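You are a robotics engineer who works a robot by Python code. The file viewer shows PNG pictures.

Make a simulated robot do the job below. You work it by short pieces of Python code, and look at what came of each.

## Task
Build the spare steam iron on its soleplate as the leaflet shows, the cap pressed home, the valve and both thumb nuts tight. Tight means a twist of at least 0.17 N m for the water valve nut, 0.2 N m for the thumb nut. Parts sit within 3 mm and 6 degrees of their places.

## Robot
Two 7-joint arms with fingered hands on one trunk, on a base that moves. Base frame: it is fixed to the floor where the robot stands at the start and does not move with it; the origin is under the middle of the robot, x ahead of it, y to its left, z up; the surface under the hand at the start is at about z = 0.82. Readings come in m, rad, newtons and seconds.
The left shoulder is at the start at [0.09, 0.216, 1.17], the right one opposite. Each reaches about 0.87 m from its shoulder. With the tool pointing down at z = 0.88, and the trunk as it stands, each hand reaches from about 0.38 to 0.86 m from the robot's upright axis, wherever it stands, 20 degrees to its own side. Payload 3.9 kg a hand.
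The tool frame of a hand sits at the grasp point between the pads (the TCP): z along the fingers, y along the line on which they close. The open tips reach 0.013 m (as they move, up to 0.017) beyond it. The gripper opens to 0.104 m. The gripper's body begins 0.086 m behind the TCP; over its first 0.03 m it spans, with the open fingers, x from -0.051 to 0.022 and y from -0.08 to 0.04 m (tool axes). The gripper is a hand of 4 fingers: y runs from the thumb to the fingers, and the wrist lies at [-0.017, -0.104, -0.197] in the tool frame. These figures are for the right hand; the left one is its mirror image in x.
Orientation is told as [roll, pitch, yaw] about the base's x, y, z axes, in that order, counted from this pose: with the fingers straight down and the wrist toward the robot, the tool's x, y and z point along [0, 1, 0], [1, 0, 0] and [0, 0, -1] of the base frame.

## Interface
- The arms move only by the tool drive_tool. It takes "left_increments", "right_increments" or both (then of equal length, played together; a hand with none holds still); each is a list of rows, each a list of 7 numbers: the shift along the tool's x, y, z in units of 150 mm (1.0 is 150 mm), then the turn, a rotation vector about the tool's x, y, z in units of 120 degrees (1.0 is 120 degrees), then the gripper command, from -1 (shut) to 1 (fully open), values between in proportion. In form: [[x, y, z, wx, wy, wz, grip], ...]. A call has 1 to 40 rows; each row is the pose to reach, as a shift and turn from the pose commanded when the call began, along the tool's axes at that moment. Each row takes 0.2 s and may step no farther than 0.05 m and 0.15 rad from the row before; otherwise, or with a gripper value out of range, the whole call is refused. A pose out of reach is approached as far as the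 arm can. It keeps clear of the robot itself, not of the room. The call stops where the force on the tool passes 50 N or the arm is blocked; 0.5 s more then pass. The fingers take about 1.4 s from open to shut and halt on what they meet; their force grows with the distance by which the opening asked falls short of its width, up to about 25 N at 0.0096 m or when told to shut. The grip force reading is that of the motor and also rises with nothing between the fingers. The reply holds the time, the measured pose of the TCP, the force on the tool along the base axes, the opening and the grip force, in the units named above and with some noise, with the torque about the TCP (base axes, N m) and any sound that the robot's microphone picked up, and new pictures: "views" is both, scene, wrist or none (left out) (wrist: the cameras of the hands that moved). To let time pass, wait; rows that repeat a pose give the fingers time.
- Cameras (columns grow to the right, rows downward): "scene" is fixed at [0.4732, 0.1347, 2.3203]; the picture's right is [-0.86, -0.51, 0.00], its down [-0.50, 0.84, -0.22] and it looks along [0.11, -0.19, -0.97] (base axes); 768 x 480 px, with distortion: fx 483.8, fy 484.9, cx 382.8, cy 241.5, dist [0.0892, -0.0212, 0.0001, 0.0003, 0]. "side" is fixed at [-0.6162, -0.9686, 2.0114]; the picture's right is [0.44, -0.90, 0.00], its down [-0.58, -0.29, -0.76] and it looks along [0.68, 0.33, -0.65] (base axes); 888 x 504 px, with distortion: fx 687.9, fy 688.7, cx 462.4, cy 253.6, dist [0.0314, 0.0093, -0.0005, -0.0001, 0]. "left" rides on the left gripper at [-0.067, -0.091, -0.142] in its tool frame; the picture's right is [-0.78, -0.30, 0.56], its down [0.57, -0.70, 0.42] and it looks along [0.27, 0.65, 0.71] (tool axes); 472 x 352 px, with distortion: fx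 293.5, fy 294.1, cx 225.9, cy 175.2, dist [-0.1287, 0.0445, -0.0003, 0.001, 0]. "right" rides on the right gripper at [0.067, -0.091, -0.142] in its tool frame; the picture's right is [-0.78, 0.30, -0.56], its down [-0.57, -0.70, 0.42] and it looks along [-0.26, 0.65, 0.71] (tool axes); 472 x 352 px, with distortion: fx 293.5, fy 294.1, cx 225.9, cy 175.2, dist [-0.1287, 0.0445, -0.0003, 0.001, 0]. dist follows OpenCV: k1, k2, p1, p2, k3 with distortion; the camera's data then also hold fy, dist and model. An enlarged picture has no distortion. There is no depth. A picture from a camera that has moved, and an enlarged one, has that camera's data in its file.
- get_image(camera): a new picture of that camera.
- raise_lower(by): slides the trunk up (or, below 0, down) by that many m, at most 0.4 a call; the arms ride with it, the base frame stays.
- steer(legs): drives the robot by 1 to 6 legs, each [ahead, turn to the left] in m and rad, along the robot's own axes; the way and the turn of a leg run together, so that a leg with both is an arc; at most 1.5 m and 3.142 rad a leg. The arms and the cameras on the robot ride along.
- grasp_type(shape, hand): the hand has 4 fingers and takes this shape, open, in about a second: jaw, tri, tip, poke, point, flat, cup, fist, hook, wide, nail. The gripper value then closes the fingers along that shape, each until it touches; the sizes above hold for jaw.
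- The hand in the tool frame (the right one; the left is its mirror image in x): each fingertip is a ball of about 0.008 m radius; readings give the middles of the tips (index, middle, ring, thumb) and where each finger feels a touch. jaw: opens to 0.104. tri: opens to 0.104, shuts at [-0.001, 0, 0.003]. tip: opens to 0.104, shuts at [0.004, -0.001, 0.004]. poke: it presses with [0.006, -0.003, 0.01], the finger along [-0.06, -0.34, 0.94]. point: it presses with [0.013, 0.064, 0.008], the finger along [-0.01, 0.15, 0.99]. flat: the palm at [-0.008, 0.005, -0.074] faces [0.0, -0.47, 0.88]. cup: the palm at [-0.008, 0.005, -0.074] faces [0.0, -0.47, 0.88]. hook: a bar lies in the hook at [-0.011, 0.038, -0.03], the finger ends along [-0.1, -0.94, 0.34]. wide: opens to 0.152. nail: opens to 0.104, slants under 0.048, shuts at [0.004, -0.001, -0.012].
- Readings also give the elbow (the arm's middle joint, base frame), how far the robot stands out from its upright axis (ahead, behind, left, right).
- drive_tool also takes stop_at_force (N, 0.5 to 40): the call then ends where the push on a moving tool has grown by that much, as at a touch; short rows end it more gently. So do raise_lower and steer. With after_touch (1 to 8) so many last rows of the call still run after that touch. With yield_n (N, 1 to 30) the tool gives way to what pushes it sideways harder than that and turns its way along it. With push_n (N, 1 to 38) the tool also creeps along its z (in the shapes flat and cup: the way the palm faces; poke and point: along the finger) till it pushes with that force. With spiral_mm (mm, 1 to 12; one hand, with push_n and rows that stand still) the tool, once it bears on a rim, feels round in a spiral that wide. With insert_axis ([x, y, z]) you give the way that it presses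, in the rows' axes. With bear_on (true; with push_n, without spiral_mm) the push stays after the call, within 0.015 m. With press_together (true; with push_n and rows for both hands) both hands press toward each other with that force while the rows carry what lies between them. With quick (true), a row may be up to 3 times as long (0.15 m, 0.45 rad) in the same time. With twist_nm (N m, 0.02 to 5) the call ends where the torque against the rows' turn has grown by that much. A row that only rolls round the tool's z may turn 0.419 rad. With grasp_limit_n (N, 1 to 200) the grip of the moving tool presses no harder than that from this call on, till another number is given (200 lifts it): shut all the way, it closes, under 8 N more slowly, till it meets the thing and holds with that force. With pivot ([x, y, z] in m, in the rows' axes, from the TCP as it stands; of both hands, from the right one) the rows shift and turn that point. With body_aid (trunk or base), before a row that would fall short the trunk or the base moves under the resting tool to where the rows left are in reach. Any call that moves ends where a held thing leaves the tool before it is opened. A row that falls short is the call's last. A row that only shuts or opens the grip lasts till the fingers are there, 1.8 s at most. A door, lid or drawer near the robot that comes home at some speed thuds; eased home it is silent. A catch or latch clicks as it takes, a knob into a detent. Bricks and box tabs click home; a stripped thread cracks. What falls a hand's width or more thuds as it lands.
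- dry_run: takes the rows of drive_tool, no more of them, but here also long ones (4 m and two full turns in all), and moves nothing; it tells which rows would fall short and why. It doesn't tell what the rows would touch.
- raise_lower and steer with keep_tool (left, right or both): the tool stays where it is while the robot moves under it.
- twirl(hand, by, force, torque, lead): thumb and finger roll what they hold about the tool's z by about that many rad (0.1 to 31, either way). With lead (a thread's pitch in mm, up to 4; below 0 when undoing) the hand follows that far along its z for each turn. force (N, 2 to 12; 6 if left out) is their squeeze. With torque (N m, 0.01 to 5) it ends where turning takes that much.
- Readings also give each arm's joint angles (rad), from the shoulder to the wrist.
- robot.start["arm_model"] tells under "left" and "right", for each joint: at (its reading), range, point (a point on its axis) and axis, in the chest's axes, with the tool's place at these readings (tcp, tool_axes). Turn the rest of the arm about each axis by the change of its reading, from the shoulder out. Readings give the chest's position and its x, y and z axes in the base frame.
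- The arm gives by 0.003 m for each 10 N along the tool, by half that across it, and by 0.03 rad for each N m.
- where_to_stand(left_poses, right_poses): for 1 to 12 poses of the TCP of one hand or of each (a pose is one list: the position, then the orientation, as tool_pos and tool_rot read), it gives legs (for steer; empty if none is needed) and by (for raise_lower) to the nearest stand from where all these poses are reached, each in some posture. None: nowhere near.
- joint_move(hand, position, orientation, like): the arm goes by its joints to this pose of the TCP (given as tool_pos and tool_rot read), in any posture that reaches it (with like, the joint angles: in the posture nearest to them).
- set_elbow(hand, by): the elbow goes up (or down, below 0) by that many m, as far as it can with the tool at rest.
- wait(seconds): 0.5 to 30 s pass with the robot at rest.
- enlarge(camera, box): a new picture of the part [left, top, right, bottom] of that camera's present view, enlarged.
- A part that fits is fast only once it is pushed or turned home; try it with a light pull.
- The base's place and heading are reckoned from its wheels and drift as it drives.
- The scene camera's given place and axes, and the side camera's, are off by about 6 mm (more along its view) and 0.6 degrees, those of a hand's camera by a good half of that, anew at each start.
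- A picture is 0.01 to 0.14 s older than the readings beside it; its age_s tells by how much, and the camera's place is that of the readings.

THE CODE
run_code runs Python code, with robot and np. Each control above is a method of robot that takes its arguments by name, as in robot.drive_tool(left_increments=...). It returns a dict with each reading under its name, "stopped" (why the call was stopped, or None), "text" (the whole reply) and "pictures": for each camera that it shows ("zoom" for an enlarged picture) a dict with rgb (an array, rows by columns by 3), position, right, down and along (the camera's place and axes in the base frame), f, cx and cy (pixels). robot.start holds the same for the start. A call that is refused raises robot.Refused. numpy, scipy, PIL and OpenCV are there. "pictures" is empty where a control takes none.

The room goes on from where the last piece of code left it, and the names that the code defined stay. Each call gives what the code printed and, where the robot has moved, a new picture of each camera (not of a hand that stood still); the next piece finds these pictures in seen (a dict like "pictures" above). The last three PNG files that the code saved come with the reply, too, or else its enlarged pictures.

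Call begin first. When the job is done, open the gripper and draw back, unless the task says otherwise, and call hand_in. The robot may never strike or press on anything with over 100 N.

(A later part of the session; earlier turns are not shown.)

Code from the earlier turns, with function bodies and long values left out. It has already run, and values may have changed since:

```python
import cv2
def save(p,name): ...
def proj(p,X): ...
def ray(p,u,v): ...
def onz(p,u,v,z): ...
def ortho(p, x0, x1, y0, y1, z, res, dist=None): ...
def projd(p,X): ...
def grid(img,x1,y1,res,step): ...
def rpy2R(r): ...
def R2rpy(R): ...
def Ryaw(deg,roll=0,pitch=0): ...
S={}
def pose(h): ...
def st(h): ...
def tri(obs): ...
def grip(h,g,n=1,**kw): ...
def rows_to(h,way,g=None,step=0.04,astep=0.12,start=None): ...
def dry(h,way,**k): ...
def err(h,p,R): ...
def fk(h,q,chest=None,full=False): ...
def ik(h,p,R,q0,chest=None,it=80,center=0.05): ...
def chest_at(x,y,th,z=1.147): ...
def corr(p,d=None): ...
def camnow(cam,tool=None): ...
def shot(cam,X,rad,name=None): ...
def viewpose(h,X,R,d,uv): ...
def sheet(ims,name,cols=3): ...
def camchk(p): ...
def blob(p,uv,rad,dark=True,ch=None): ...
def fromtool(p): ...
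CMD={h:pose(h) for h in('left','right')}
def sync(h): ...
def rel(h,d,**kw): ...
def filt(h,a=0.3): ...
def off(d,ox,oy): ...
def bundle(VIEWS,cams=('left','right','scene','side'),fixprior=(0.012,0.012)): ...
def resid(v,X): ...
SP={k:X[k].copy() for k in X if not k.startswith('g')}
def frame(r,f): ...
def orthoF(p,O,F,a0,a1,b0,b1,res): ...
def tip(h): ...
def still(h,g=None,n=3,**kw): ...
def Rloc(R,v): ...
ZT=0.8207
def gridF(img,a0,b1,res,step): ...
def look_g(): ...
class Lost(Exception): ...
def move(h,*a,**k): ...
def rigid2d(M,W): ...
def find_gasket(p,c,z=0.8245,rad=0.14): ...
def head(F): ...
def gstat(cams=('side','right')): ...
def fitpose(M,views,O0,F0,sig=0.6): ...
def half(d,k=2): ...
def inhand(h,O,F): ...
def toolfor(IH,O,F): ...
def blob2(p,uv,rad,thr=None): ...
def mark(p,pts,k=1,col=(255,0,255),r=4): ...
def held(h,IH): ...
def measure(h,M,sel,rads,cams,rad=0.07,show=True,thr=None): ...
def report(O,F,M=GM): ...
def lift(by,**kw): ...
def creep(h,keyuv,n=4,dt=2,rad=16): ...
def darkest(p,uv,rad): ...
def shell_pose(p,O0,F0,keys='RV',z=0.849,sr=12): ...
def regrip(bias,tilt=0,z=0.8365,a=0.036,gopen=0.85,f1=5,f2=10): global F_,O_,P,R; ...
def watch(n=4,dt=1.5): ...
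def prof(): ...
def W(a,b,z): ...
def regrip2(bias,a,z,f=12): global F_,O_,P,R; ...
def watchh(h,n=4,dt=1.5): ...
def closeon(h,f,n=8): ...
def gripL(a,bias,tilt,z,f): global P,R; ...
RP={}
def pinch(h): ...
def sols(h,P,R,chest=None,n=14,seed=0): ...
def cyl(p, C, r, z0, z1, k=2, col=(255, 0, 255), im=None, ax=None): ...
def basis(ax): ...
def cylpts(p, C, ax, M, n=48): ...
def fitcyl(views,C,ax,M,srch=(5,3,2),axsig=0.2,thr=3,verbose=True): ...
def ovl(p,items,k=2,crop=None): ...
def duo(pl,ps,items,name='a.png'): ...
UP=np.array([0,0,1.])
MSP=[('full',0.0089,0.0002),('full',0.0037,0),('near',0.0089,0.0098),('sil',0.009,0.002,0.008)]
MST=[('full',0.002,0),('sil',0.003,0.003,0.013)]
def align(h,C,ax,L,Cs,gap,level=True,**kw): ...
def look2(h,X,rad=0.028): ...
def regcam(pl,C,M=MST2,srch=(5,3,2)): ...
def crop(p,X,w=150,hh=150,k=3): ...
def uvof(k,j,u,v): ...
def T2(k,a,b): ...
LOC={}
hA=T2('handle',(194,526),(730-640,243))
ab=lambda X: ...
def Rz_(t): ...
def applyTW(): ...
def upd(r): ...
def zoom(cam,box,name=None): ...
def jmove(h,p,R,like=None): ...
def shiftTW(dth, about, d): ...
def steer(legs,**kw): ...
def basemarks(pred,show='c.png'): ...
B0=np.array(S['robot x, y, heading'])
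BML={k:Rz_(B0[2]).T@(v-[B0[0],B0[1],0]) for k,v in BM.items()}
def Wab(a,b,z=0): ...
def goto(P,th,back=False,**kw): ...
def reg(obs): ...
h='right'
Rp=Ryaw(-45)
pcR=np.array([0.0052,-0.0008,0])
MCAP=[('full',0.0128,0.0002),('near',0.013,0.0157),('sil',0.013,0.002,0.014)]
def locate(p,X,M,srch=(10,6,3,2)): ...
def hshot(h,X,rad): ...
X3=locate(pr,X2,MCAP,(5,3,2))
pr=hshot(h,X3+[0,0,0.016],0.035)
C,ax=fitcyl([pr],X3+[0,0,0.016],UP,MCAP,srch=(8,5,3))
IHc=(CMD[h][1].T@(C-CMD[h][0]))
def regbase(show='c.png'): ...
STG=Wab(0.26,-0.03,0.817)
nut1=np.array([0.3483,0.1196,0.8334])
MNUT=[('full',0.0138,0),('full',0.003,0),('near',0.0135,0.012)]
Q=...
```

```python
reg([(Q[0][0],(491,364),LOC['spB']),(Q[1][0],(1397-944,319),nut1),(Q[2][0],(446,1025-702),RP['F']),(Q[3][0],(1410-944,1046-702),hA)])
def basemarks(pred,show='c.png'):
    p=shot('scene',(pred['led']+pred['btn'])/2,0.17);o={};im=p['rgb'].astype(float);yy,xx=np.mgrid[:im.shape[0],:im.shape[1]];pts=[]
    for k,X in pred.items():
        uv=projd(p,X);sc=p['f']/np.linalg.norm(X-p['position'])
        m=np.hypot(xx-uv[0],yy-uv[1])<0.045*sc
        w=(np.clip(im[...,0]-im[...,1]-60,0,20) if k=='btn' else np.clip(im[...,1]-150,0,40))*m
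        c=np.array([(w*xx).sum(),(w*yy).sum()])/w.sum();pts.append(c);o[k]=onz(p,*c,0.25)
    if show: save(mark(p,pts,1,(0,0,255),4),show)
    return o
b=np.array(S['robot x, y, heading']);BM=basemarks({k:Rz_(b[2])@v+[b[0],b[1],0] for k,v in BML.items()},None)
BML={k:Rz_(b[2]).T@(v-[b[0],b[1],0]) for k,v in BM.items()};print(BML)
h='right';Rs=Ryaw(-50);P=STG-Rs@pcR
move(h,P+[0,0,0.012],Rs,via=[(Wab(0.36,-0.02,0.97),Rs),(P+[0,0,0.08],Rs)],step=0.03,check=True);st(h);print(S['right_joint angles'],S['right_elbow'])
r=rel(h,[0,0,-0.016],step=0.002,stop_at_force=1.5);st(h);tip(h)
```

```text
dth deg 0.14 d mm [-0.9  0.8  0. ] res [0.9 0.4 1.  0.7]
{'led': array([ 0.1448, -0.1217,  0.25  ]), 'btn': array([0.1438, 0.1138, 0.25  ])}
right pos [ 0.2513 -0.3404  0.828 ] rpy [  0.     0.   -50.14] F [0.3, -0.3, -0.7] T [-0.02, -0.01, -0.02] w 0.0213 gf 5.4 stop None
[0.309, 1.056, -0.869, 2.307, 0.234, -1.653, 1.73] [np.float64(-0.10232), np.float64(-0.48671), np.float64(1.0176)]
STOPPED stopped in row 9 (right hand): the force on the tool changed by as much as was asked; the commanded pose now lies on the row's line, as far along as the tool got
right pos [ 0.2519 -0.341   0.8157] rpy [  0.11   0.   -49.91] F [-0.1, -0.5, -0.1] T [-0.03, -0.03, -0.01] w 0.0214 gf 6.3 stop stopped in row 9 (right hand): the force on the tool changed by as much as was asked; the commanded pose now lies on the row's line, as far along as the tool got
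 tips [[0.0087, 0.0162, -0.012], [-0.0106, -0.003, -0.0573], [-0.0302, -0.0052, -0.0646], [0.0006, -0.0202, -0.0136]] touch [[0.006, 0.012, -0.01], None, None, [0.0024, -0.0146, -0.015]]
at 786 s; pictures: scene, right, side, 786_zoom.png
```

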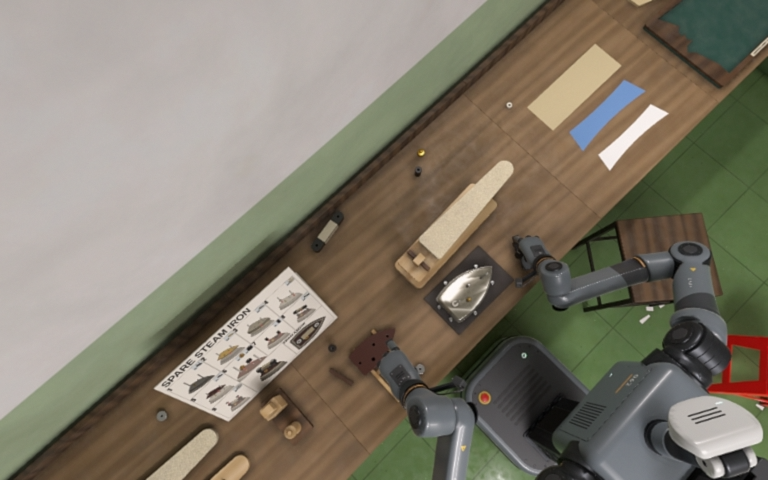

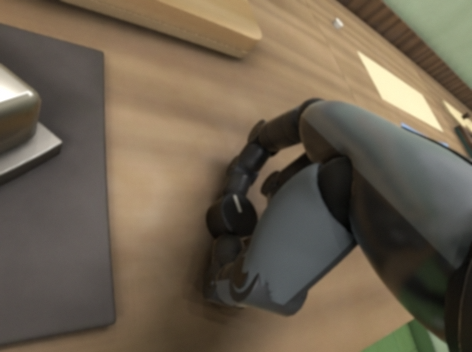

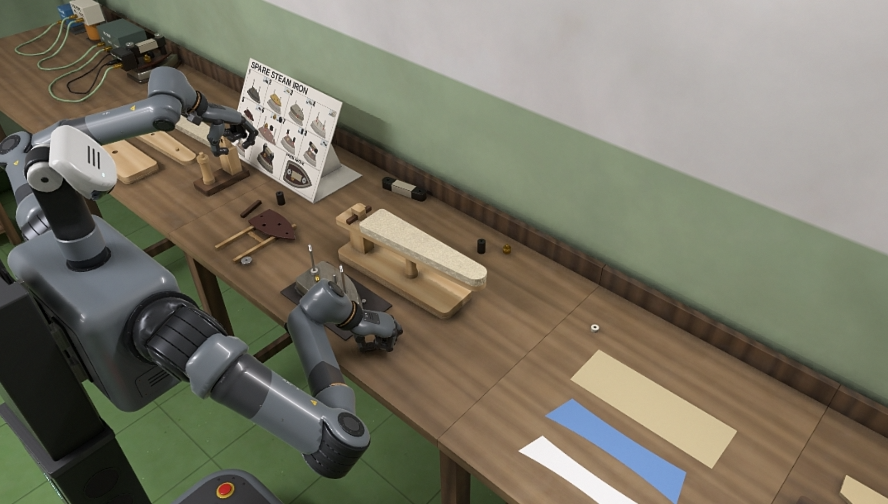

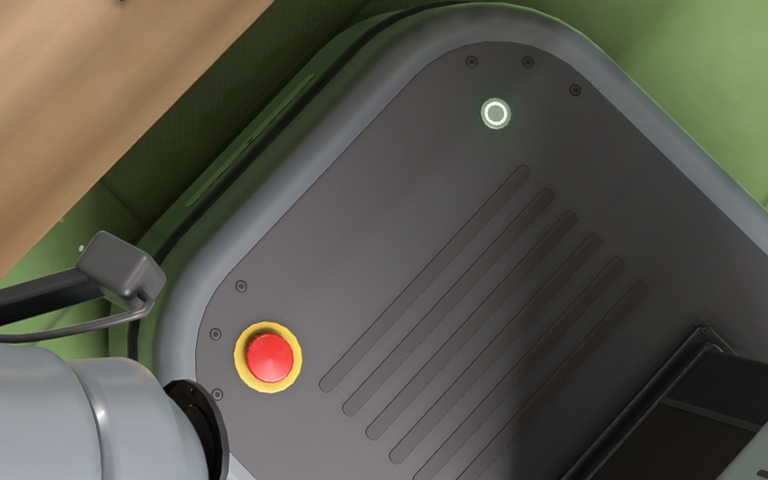

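```python
rel(h,[0,0,0.001]);still(h,g=-0.2,n=4);rel(h,[0,0,0.06],step=0.02)
pr=hshot(h,STG,0.03);capS=locate(pr,np.r_[STG[:2],ZT+0.016],MCAP);print(capS);save(ovl(pr,[(capS,UP,MCAP)]),'a.png')
move(h,[0.24,-0.58,1.06],Ryaw(-35),via=[(CMD[h][0]+[0,0,0.08],None)],g=-0.38,check=True);st(h)
def cpose():
    c=np.array(S['chest position']);a=np.array(S['chest axes'])[0];return np.array([c[0],c[1],np.arctan2(a[1],a[0])])
b=cpose();print(b,S['robot x, y, heading']);BM=basemarks(BM,None)
BML={k:Rz_(b[2]).T@(v-[b[0],b[1],0]) for k,v in BM.items()};print(BML)
def regbase(show=None):
    b=cpose();pred={k:Rz_(b[2])@v+[b[0],b[1],0] for k,v in BML.items()}
    o=basemarks(pred,show);M=np.array([pred[k] for k in pred]);Wt=np.array([o[k] for k in pred])
    O,F,e=rigid2d(M,Wt);th=np.arctan2(F[1,0],F[0,0]);c=M.mean(0);d=Wt.mean(0)-c
    print('dth deg %.2f'%np.degrees(th),'d mm',(d*1000).round(1),'res',(e*1000).round(2))
    if e.max()<0.0006: shiftTW(th,c,d)
    else: print('NOT applied')
steer([[0.19,0]]);st(h)
Rp=Ryaw(-35);X=LOC['spB'].copy();X[2]=ZT+0.010;P=np.r_[X[:2],0.825]-Rp@pcR
move(h,P+[0,0,0.045],Rp,via=[(P+[0,0,0.17],Rp)],check=True);st(h);print(S['right_joint angles'],S['right_elbow'])
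pr=hshot(h,X,0.03);X1=locate(pr,X,MSP);print((X1-X)*1000);save(ovl(pr,[(X1,UP,MSP)]),'b.png')
```

```text
[ 0.2534 -0.3367  0.8367]
right pos [ 0.2398 -0.5789  1.0619] rpy [  0.17  -0.11 -35.3 ] F [1.2, -0.3, -0.5] T [0.01, -0.01, 0.01] w 0.0325 gf 0.2 stop None
[-0.1447 -0.002  -0.2591] [np.float64(-0.1444372560056843), np.float64(0.0032465221481630664), np.float64(-0.2590532887395245)]
{'led': array([ 0.1438, -0.1165,  0.25  ]), 'btn': array([0.1427, 0.1189, 0.25  ])}
base ab [ 0.0436 -0.3188] heading -15.13
right pos [ 0.4256 -0.6291  1.061 ] rpy [  0.06   0.06 -35.35] F [-0.1, -0.2, 0.7] T [0.0, 0.0, -0.01] w 0.0325 gf 0.1 stop None
right pos [ 0.5122 -0.7692  0.8714] rpy [  0.11   0.11 -34.78] F [0.5, 0.5, 0.3] T [-0.02, 0.01, -0.01] w 0.0325 gf 0.2 stop None
[0.45, 1.056, -0.253, 1.26, 0.859, -1.026, 0.386] [np.float64(0.11394), np.float64(-0.54663), np.float64(1.0466)]
[ 0.5131 -2.7139  0.    ]
at 796 s; pictures: scene, right, left, side, a.png, b.png
```

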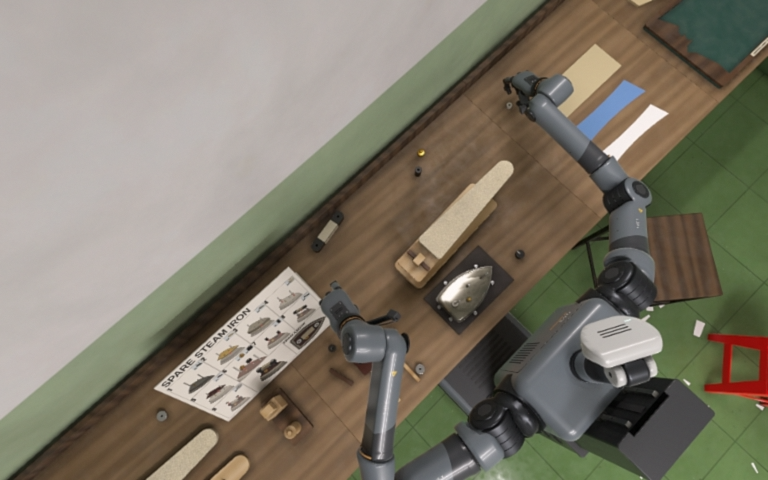

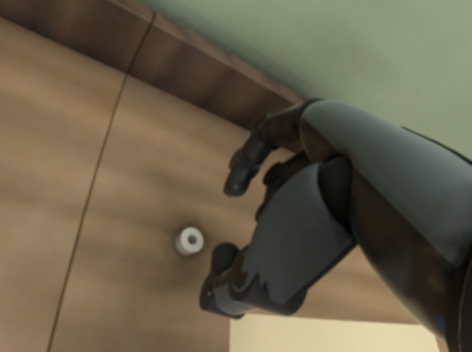

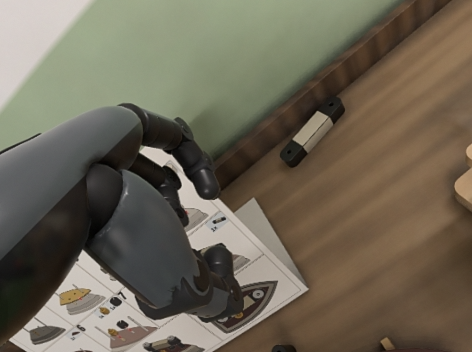

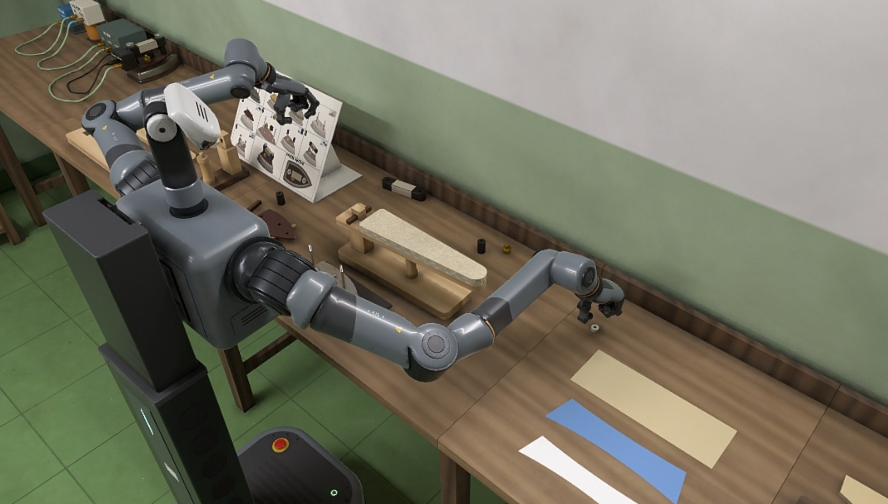

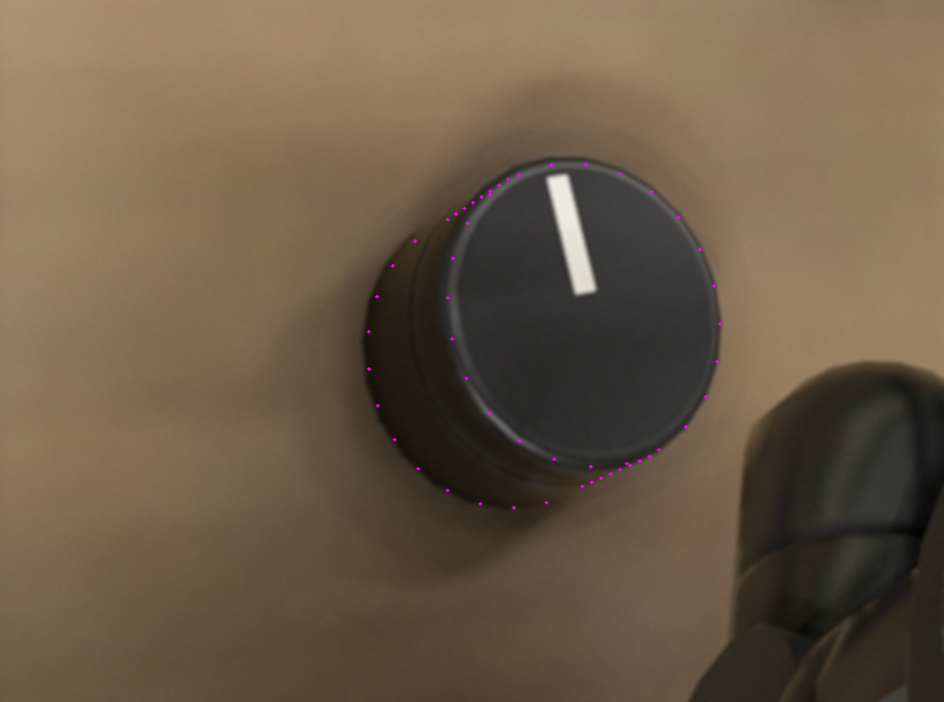

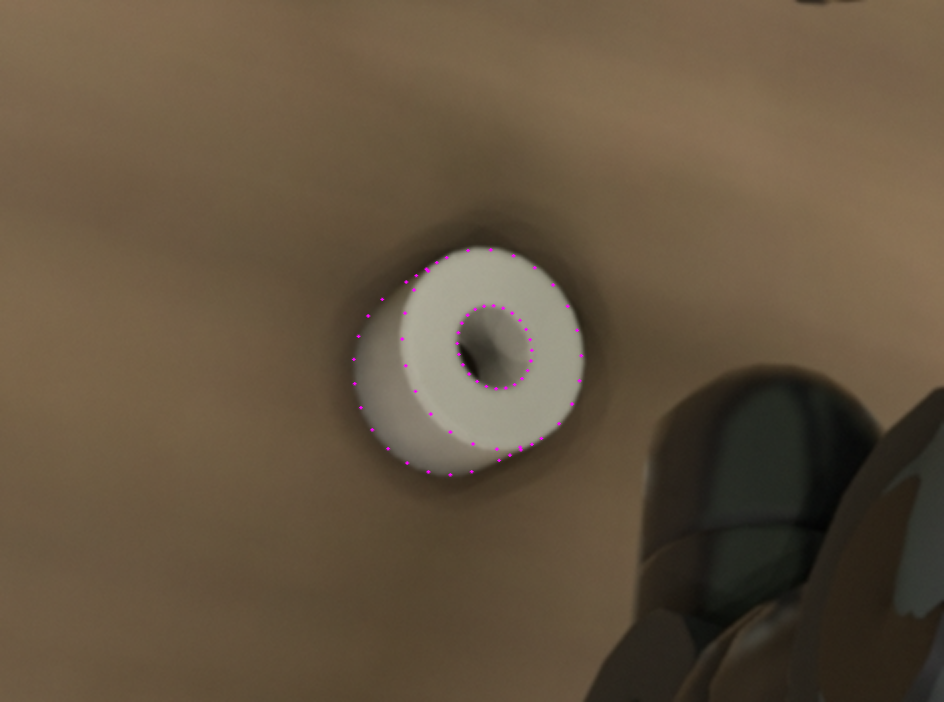

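```python
PC={'left':np.array([-0.0048,-0.0016,0]),'right':np.array([0.0048,-0.0016,0])}
def nailpick(h,X,M,f=5,up=0.0,rad=0.03,ztouch=0.8165):
    R=CMD[h][1];P=np.r_[X[:2],0]-R@PC[h];P[2]=max(0.825,X[2]+0.004)
    move(h,P,R,step=0.012,via=[(np.r_[P[:2],CMD[h][0][2]],R)],hold=1)
    p=hshot(h,X,rad);X2=locate(p,X,M,(5,3,2));print('refine',((X2-X)*1000).round(1));im=ovl(p,[(X2,UP,M)])
    if np.linalg.norm(X2-X)>0.004: save(im,'a.png');raise Exception('large refine')
    P=np.r_[X2[:2],0]-R@PC[h];P[2]=CMD[h][0][2];move(h,P,R)
    r=rel(h,[0,0,ztouch-0.004-P[2]],step=0.002,stop_at_force=2);st(h);tip(h)
    if not r['stopped'] or abs(pose(h)[0][2]-ztouch)>0.003: save(im,'a.png');raise Exception('touch height')
    if up: rel(h,[0,0,up]);closeon(h,f)
    else: still(h,g=-1,n=8,push_n=2,grasp_limit_n=f);st(h);tip(h)
    z0=pose(h)[0][2];rel(h,[0,0,0.018],step=0.006);upd(robot.wait(seconds=1.5));sync(h);st(h);tip(h)
    Xn=X2+[0,0,pose(h)[0][2]-z0];p=hshot(h,Xn,rad);C,ax=fitcyl([p],Xn,UP,M,srch=(10,6,3,2))
    sheet([im,ovl(p,[(C,ax,M)])],'a.png',2);IH=(CMD[h][1].T@(C-CMD[h][0]),CMD[h][1].T@ax);print('in hand',IH);return IH
IHB=nailpick(h,X1,MSP)
```

```text
refine [-0.1  0.5  0. ]
STOPPED stopped in row 12 (right hand): the force on the tool changed by as much as was asked; the commanded pose now lies on the row's line, as far along as the tool got
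right pos [ 0.5131 -0.7722  0.8159] rpy [  0.     0.06 -34.78] F [0.4, -0.4, 1.1] T [0.01, -0.05, 0.0] w 0.0323 gf 0.1 stop stopped in row 12 (right hand): the force on the tool changed by as much as was asked; the commanded pose now lies on the row's line, as far along as the tool got
 tips [[0.0085, 0.0237, -0.0121], [-0.0113, -0.0034, -0.0461], [-0.0304, -0.0067, -0.054], [0.0011, -0.0248, -0.0131]] touch [[0.0128, 0.0183, -0.003], None, None, None]
right pos [ 0.5134 -0.7722  0.8156] rpy [  0.     0.06 -34.78] F [0.0, -0.2, 2.2] T [0.03, -0.01, 0.03] w 0.0122 gf 5.2 stop None
 tips [[0.0077, 0.011, -0.012], [-0.0103, -0.0028, -0.056], [-0.0297, -0.0062, -0.0636], [-0.0001, -0.0172, -0.0129]] touch [[0.0066, 0.0058, -0.0095], None, None, [0.0029, -0.0106, -0.013]]
right pos [ 0.5144 -0.7725  0.8328] rpy [  0.     0.11 -34.78] F [0.7, 0.0, 0.6] T [-0.02, -0.02, -0.01] w 0.0119 gf 4.8 stop None
 tips [[0.0077, 0.011, -0.012], [-0.0103, -0.0028, -0.056], [-0.0297, -0.0062, -0.0636], [-0.0001, -0.0172, -0.0129]] touch [[0.0056, 0.0056, -0.0113], None, None, [0.0028, -0.0111, -0.013]]
fit C [ 0.5177 -0.7712  0.8448] tilt xy deg [-11.7  18.5] med res px 1.04
in hand (array([ 0.003 ,  0.0019, -0.012 ]), array([ 0.1489, -0.3539, -0.9233]))
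at 806 s; pictures: scene, right, side, a.png
```

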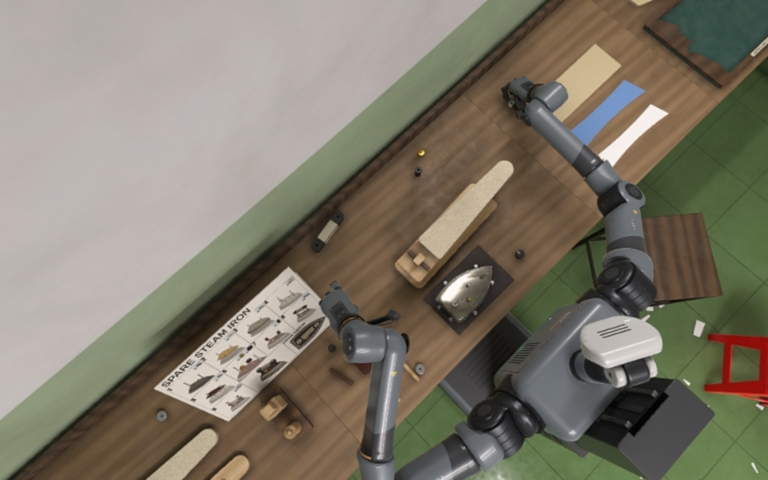

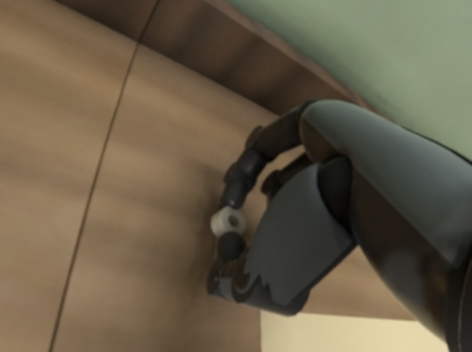

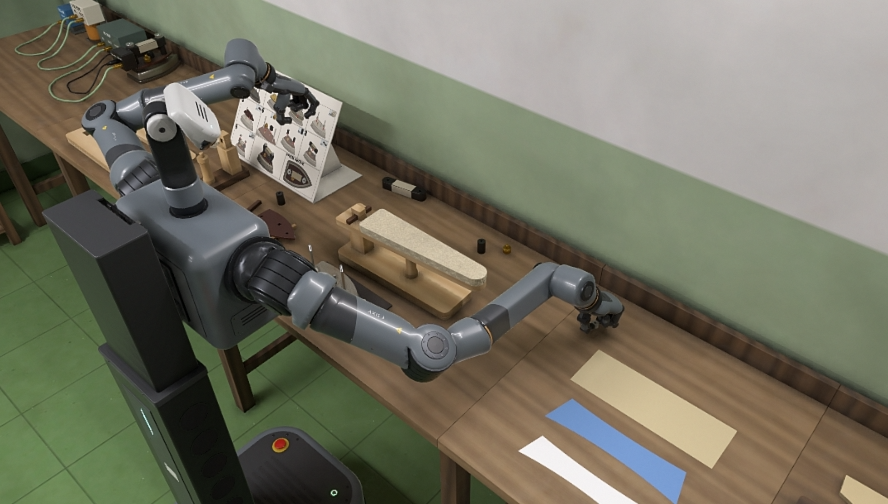

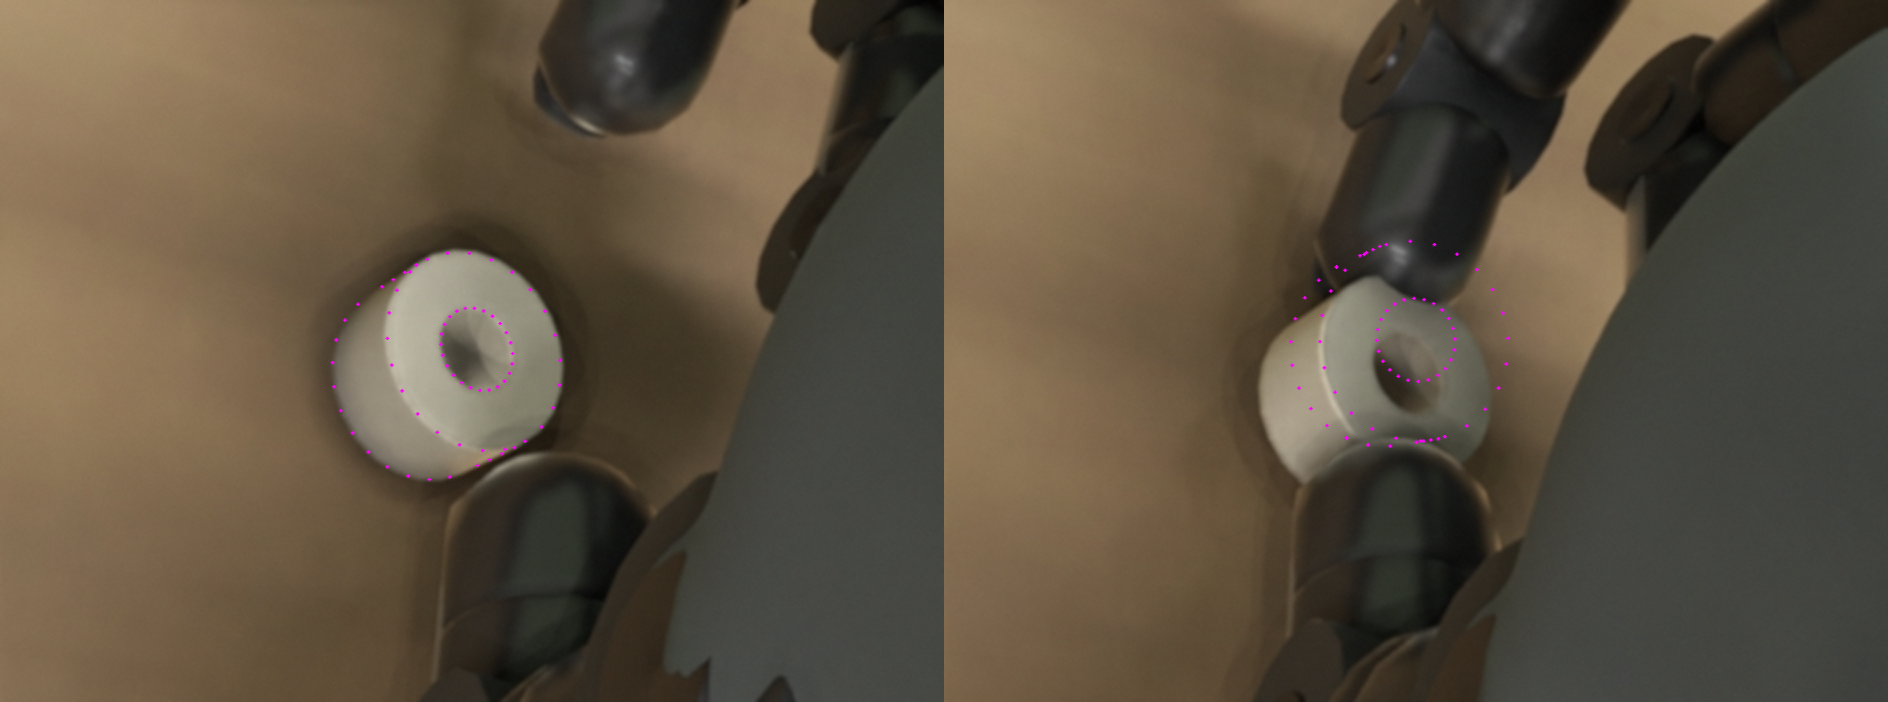

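```python
def refit(h,uv,ztool,M,X,rad=0.03,p=None,axsig=0.05):
    if p is None: p=hshot(h,X,rad)
    C0=onz(p,(uv[0]+.5)/2-.5,(uv[1]+.5)/2-.5,CMD[h][0][2]-ztool)
    C,ax=fitcyl([p],C0,UP,M,srch=(3,2,2),axsig=axsig);return p,C,ax
p,C,ax=refit(h,(466,366),-0.0145,MSP,X1+[0,0,0.0172]);save(ovl(p,[(C,ax,MSP)]),'a.png')
IHB=(CMD[h][1].T@(C-CMD[h][0]),CMD[h][1].T@ax);print(IHB)
move(h,[0.42,-0.63,1.06],Ryaw(-30),via=[(CMD[h][0]+[0,0,0.10],None)],step=0.025,check=True)
steer([[-0.19,0]]);regbase();st(h);tip(h)
def segd(a,b,c,d):
    t=np.linspace(0,1,40)[:,None];A=a+(b-a)*t;v=d-c;s=np.clip((A-c)@v/(v@v),0,1);return np.linalg.norm(A-(c+s[:,None]*v),axis=1).min()
def vis(h,q,X,chest=None):
    p,R,pts,_=fk(h,q,chest,True);cam=camnow('side')['position']
    return [round(segd(pts[i],pts[j],X,cam),3) for i,j in[(1,3),(3,5),(5,6)]]+[round(segd(pts[6],p-0.1*R[:,2]-0.04*R[:,1],X,cam),3)]
for y in(-35,-15,10,30):
    print(y)
    for q,m,el in sols(h,SP['F']+[0,0,0.005],Ryaw(y),n=8): print('      vis',vis(h,q,SP['F']))
```

```text
fit C [ 0.5137 -0.7666  0.8483] tilt xy deg [ 3.1 -2.2] med res px 0.53
(array([ 0.0045, -0.004 , -0.0155]), array([-0.0003,  0.0648, -0.9979]))
base ab [ 0.044  -0.4997] heading -15.07
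dth deg 0.21 d mm [-2.4  1.5 -0. ] res [0.03 0.03]
right pos [ 0.2354 -0.5836  1.0578] rpy [  0.11  -0.29 -30.5 ] F [-0.7, 0.6, 0.2] T [0.01, 0.02, -0.01] w 0.012 gf 4.9 stop None
 tips [[0.0077, 0.011, -0.012], [-0.0103, -0.0028, -0.056], [-0.0299, -0.0055, -0.0626], [0.0017, -0.0175, -0.0136]] touch [[0.0062, 0.0062, -0.009], None, None, [0.0029, -0.0118, -0.0133]]
-35
  m 0.51 [ 1.82  1.02 -1.66  2.01 -1.94  1.36 -1.36] elbow [ 0.07 -0.43  1.29]
  m 0.19 [ 1.28  1.01 -1.32  2.32  0.85 -1.7   1.92] elbow [ 0.07 -0.47  1.16]
  m 0.00 [ 0.39 -0.09 -0.53  2.06 -0.45 -2.01  0.74] elbow [ 0.01 -0.22  0.9 ]
      vis [np.float64(0.016), np.float64(0.034), np.float64(0.115), np.float64(0.082)]
      vis [np.float64(0.084), np.float64(0.011), np.float64(0.115), np.float64(0.082)]
      vis [np.float64(0.265), np.float64(0.123), np.float64(0.115), np.float64(0.082)]
-15
  m 0.44 [ 1.67  1.16 -1.53  2.07 -2.01  1.19 -1.74] elbow [ 0.04 -0.47  1.26]
  m 0.15 [ 0.59  0.57 -0.7   2.28  0.35 -1.86  1.06] elbow [ 0.02 -0.4   0.97]
  m 0.15 [ 1.08  1.07 -1.15  2.37  0.75 -1.51  1.52] elbow [ 0.03 -0.49  1.13]
  m 0.00 [ 0.24 -0.4  -0.05  2.27  2.7   1.81  2.97] elbow [-0.02 -0.14  0.91]
      vis [np.float64(0.029), np.float64(0.009), np.float64(0.095), np.float64(0.071)]
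      vis [np.float64(0.213), np.float64(0.062), np.float64(0.095), np.float64(0.071)]
      vis [np.float64(0.126), np.float64(0.024), np.float64(0.095), np.float64(0.071)]
      vis [np.float64(0.272), np.float64(0.118), np.float64(0.095), np.float64(0.071)]
10
  m 0.46 [ 1.5   1.29 -1.41  2.05 -1.88  0.92 -2.33] elbow [ 0.01 -0.49  1.24]
  m 0.19 [ 0.56  0.73 -0.61  2.32  0.65 -1.58  0.7 ] elbow [-0.   -0.44  0.99]
  m 0.15 [ 0.92  1.15 -0.97  2.37  0.85 -1.24  1.  ] elbow [-0.   -0.5   1.12]
      vis [np.float64(0.071), np.float64(0.002), np.float64(0.075), np.float64(0.059)]
      vis [np.float64(0.213), np.float64(0.032), np.float64(0.075), np.float64(0.059)]
      vis [np.float64(0.154), np.float64(0.014), np.float64(0.075), np.float64(0.059)]
30
  m 0.20 [ 0.86  1.17 -0.86  2.31  1.1  -1.1   0.54] elbow [-0.01 -0.51  1.11]
  m 0.07 [ 1.28  1.3  -1.24  1.97 -1.63  0.83 -2.94] elbow [-0.  -0.5  1.2]
  m 0.06 [ 0.39 -0.15 -0.19  2.17  0.24 -1.95 -0.3 ] elbow [ 0.01 -0.21  0.9 ]
      vis [np.float64(0.163), np.float64(0.008), np.float64(0.071), np.float64(0.054)]
      vis [np.float64(0.104), np.float64(0.014), np.float64(0.071), np.float64(0.054)]
      vis [np.float64(0.265), np.float64(0.045), np.float64(0.071), np.float64(0.054)]
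at 812 s; pictures: scene, right, left, side, a.png
```

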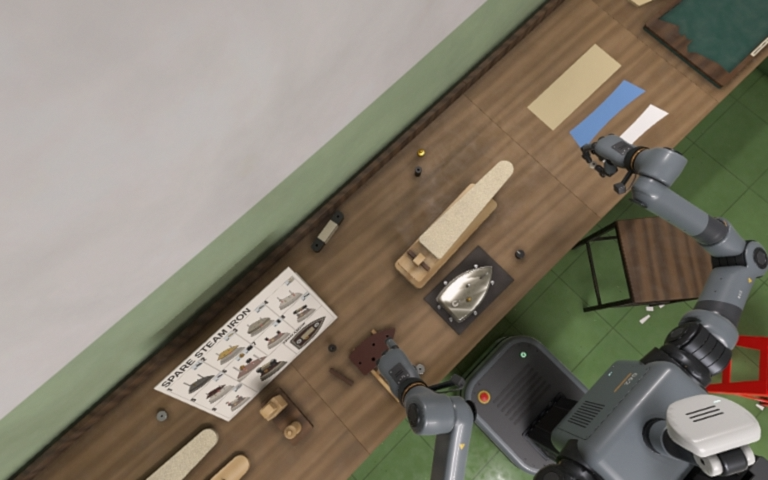

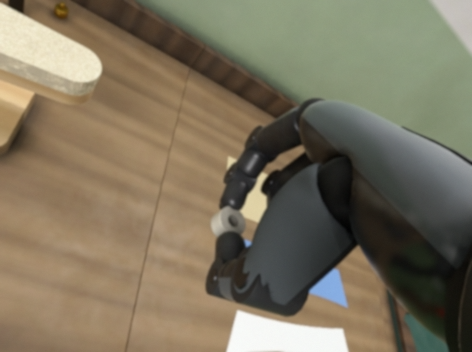

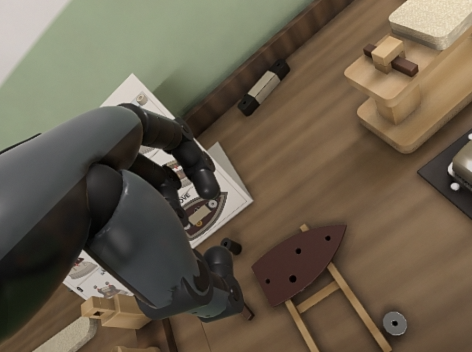

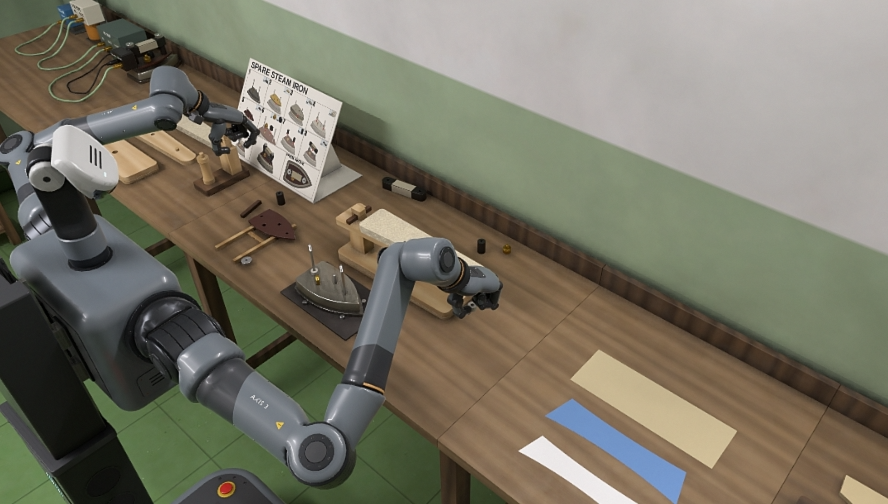

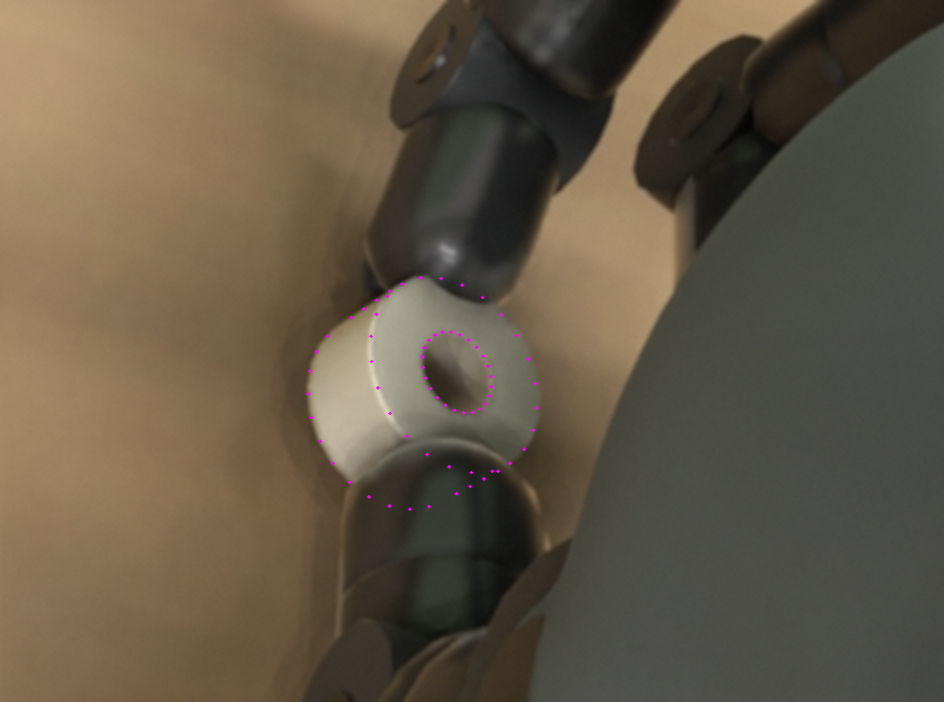

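```python
sync(h)
MSP=[('full',0.0087,0.0002),('full',0.0037,0),('near',0.0087,0.0098),('sil',0.0088,0.002,0.008)]
Rf=Ryaw(-15);Pt=SP['F']+[0,0,0.010+0.014]-Rf@IHB[0]
move(h,Pt+[0,0,0.02],Rf,via=[(np.array([0.30,-0.40,1.03]),Ryaw(-20))],step=0.03,check=True);print(S['right_joint angles'],S['right_elbow'],vis(h,np.array(S['right_joint angles']),SP['F']))
r=upd(robot.set_elbow(hand=h,by=float(0.96-S['right_elbow'][2])));print(S['right_joint angles'],S['right_elbow'],vis(h,np.array(S['right_joint angles']),SP['F']))
move(h,Pt,Rf,step=0.01,hold=1);st(h);print(S['right_joint angles'],S['right_elbow'])
pl=hshot(h,SP['F']+[0,0,0.01],0.028);ps=shot('side',SP['F']+[0,0,0.01],0.02)
C0=CMD[h][0]+CMD[h][1]@IHB[0];duo(pl,ps,[(C0,UP,MSP),(SP['F'],UP,MST)])
```

```text
[0.82, 0.853, -0.82, 2.327, 0.637, -1.751, 1.288] [np.float64(0.03345), np.float64(-0.45982), np.float64(1.0507)] [np.float64(0.167), np.float64(0.035), np.float64(0.109), np.float64(0.086)]
[0.597, 0.478, -0.614, 2.26, 0.312, -1.941, 0.958] [np.float64(0.02682), np.float64(-0.38388), np.float64(0.9594)] [np.float64(0.213), np.float64(0.061), np.float64(0.108), np.float64(0.085)]
right pos [ 0.327  -0.2085  0.9682] rpy [ -0.29  -0.11 -15.26] F [0.3, -0.8, 0.0] T [-0.03, -0.02, -0.01] w 0.012 gf 5.3 stop None
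[0.557, 0.49, -0.646, 2.253, 0.281, -1.89, 0.965] [np.float64(0.01872), np.float64(-0.38456), np.float64(0.9543)]
at 817 s; pictures: scene, right, side, a.png
```

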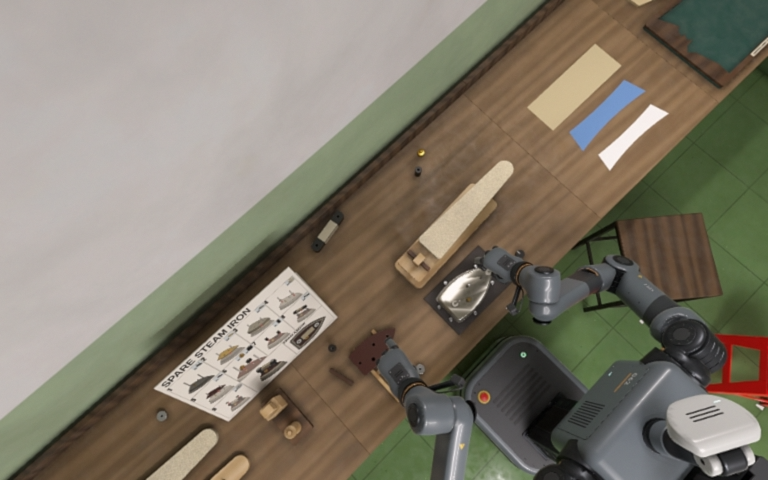

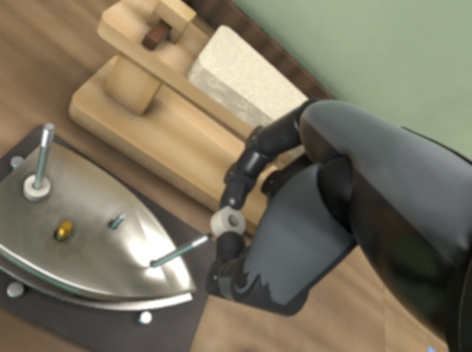

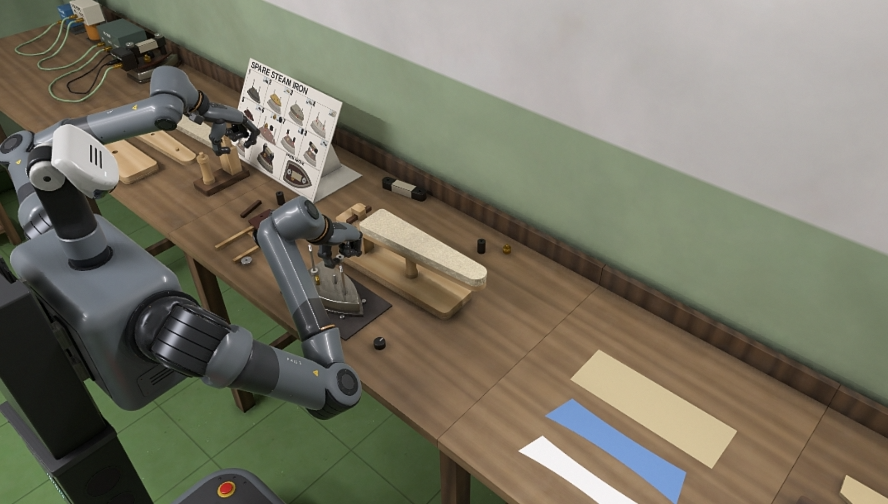

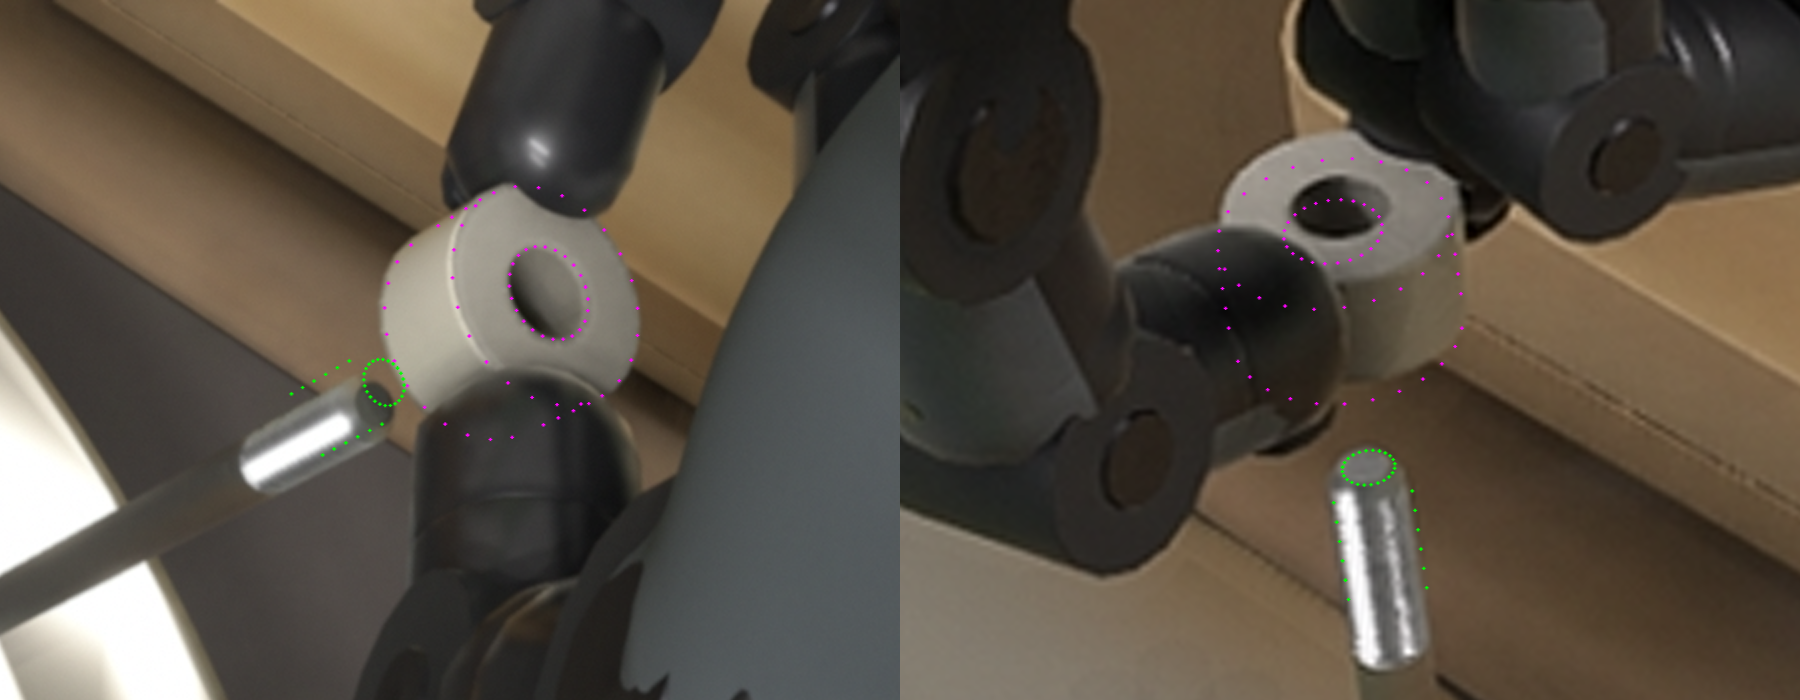

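```python
LASTCROP={}
def ovl(p,items,k=2,crop=None):
    im=cv2.resize(p['rgb'],None,fx=k,fy=k,interpolation=cv2.INTER_CUBIC)
    for j,(C,ax,M) in enumerate(items):
        for u,v in projd(p,cylpts(p,np.array(C),np.array(ax,float),M,24)[0]):
            cv2.circle(im,(int(round(((u+.5)*k-.5)*16)),int(round(((v+.5)*k-.5)*16))),18,[(255,0,255),(0,255,0),(0,255,255)][j%3],-1,cv2.LINE_AA,4)
    LASTCROP[p['cam']]=(0,0,k)
    if crop:
        u,v=((projd(p,np.mean([i[0] for i in items],0))+.5)*k).astype(int);w,hh=crop
        u=np.clip(u,w//2,im.shape[1]-w//2);v=np.clip(v,hh//2,im.shape[0]-hh//2)
        im=im[v-hh//2:v+hh//2,u-w//2:u+w//2];LASTCROP[p['cam']]=(u-w//2,v-hh//2,k)
    return im
def px(p,u,v):
    u0,v0,k=LASTCROP[p['cam']];return ((u+u0+.5)/k-.5,(v+v0+.5)/k-.5)
def pincam(p,uv,X):
    d=ray(p,*uv);v=X-p['position'];e=v-d*(v@d);q=dict(p);q['position']=p['position']+e;print('pin shift',(e*1000).round(2));return q
duo(pl,ps,[(C0,UP,MSP),(SP['F'],UP,MST)])
pl2=pincam(pl,px(pl,376,403),SP['F'])
MST3=[('full',0.002,0),('sil',0.00285,0.003,0.015),('sil',0.003,0.02,0.03)]
pl2=regcam(pl2,SP['F'],MST3,srch=(2,2))
C0,e=tri([(pl2,px(pl,547,292)),(ps,px(ps,1338-900,207))]);print(C0,e)
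C,ax=fitcyl([pl2,ps],C0,UP,MSP,srch=(2,2));print('bottom-stud',(C-ax*0.01-SP['F'])*1000)
duo(pl2,ps,[(C,ax,MSP),(SP['F'],UP,MST3)])
```

```text
pin shift [ 1.67 -0.05  0.8 ]
cam shift [ 0.12 -0.08  0.1 ]
[ 0.3262 -0.2018  0.9837] [0.0001 0.0001]
fit C [ 0.3263 -0.2018  0.9837] tilt xy deg [ 1.7 -2. ] med res px 0.42
bottom-stud [ 1.2981  0.6076 15.2283]
at 817 s; pictures: a.png
```

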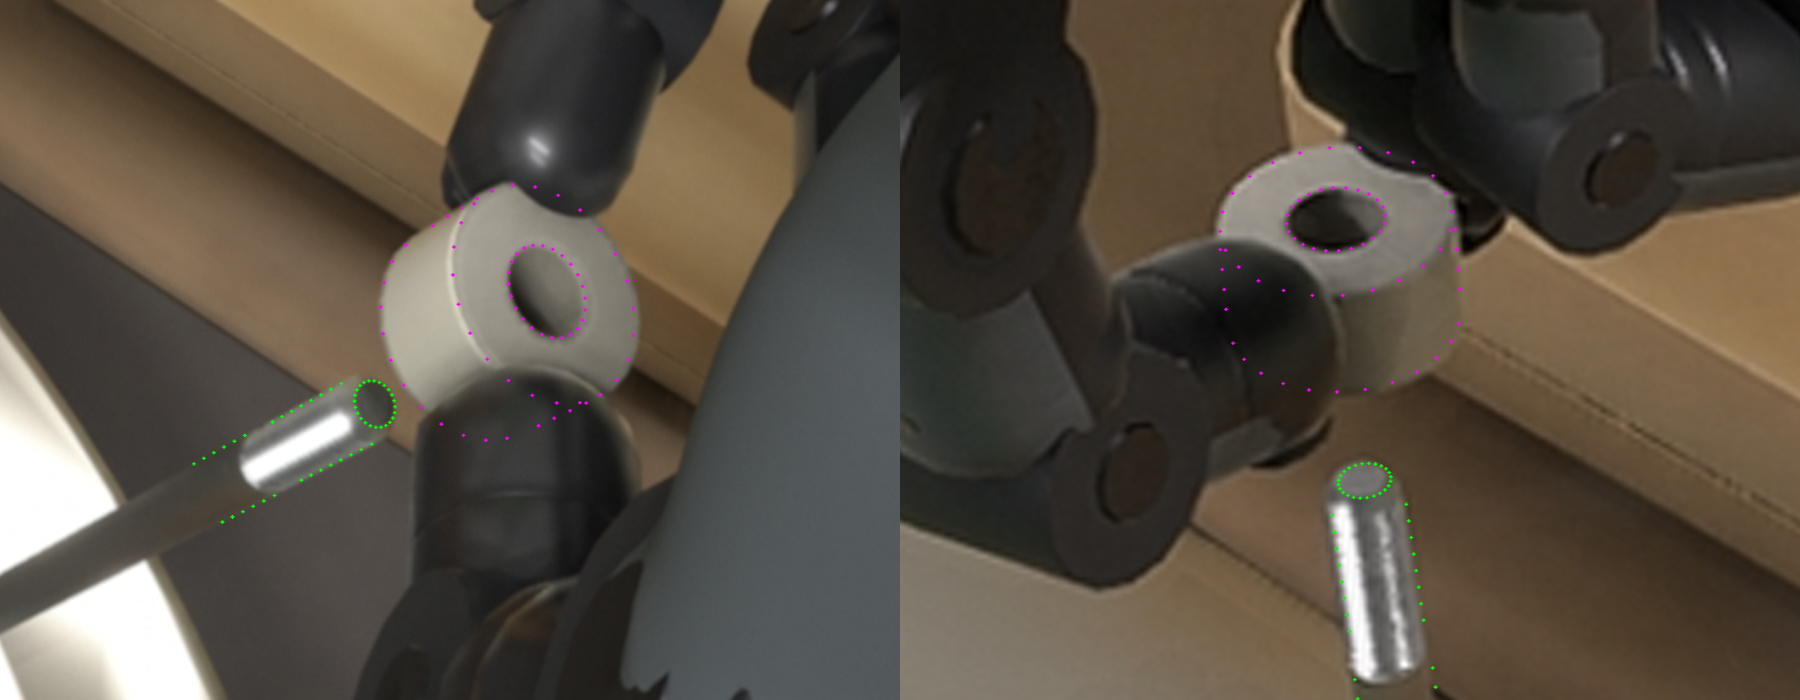

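```python
SP['F']=SP['F']+[-0.0002,0.0002,0];SP['R']=SP['R']+[-0.0001,0.0001,0]
shift=pl2['position']-pl['position']
def measure(h,Cn,ax0,M,Cs,MS,shift,rad=0.028,srch=(4,2,2),axsig=0.2):
    pl=hshot(h,Cs+[0,0,0.005],rad);ps=shot('side',Cs,0.02);q=dict(pl);q['position']=pl['position']+shift
    q=regcam(q,Cs,MS,srch=(3,2));C,ax=fitcyl([q,ps],Cn,ax0,M,srch=srch,axsig=axsig)
    duo(q,ps,[(C,ax,M),(Cs,UP,MS)]);return C,ax,q['position']-pl['position']
Cn=align(h,C,ax,0.01,SP['F'],0.006,hold=2)
MST4=[('sil',0.00285,0.004,0.015),('near',0.00285,0.0165),('sil',0.003,0.02,0.03)]
C,ax,shift=measure(h,Cn,UP,MSP,SP['F'],MST4,shift);e=C-ax*0.01-SP['F'];print('bottom-stud',e*1000)
```

```text
cam shift [0.66 0.31 0.16]
fit C [ 0.3248 -0.2012  0.975 ] tilt xy deg [ 2.4 -0.3] med res px 0.82
bottom-stud [-0.0954  0.6763  6.5526]
at 818 s; pictures: scene, right, side, a.png
```

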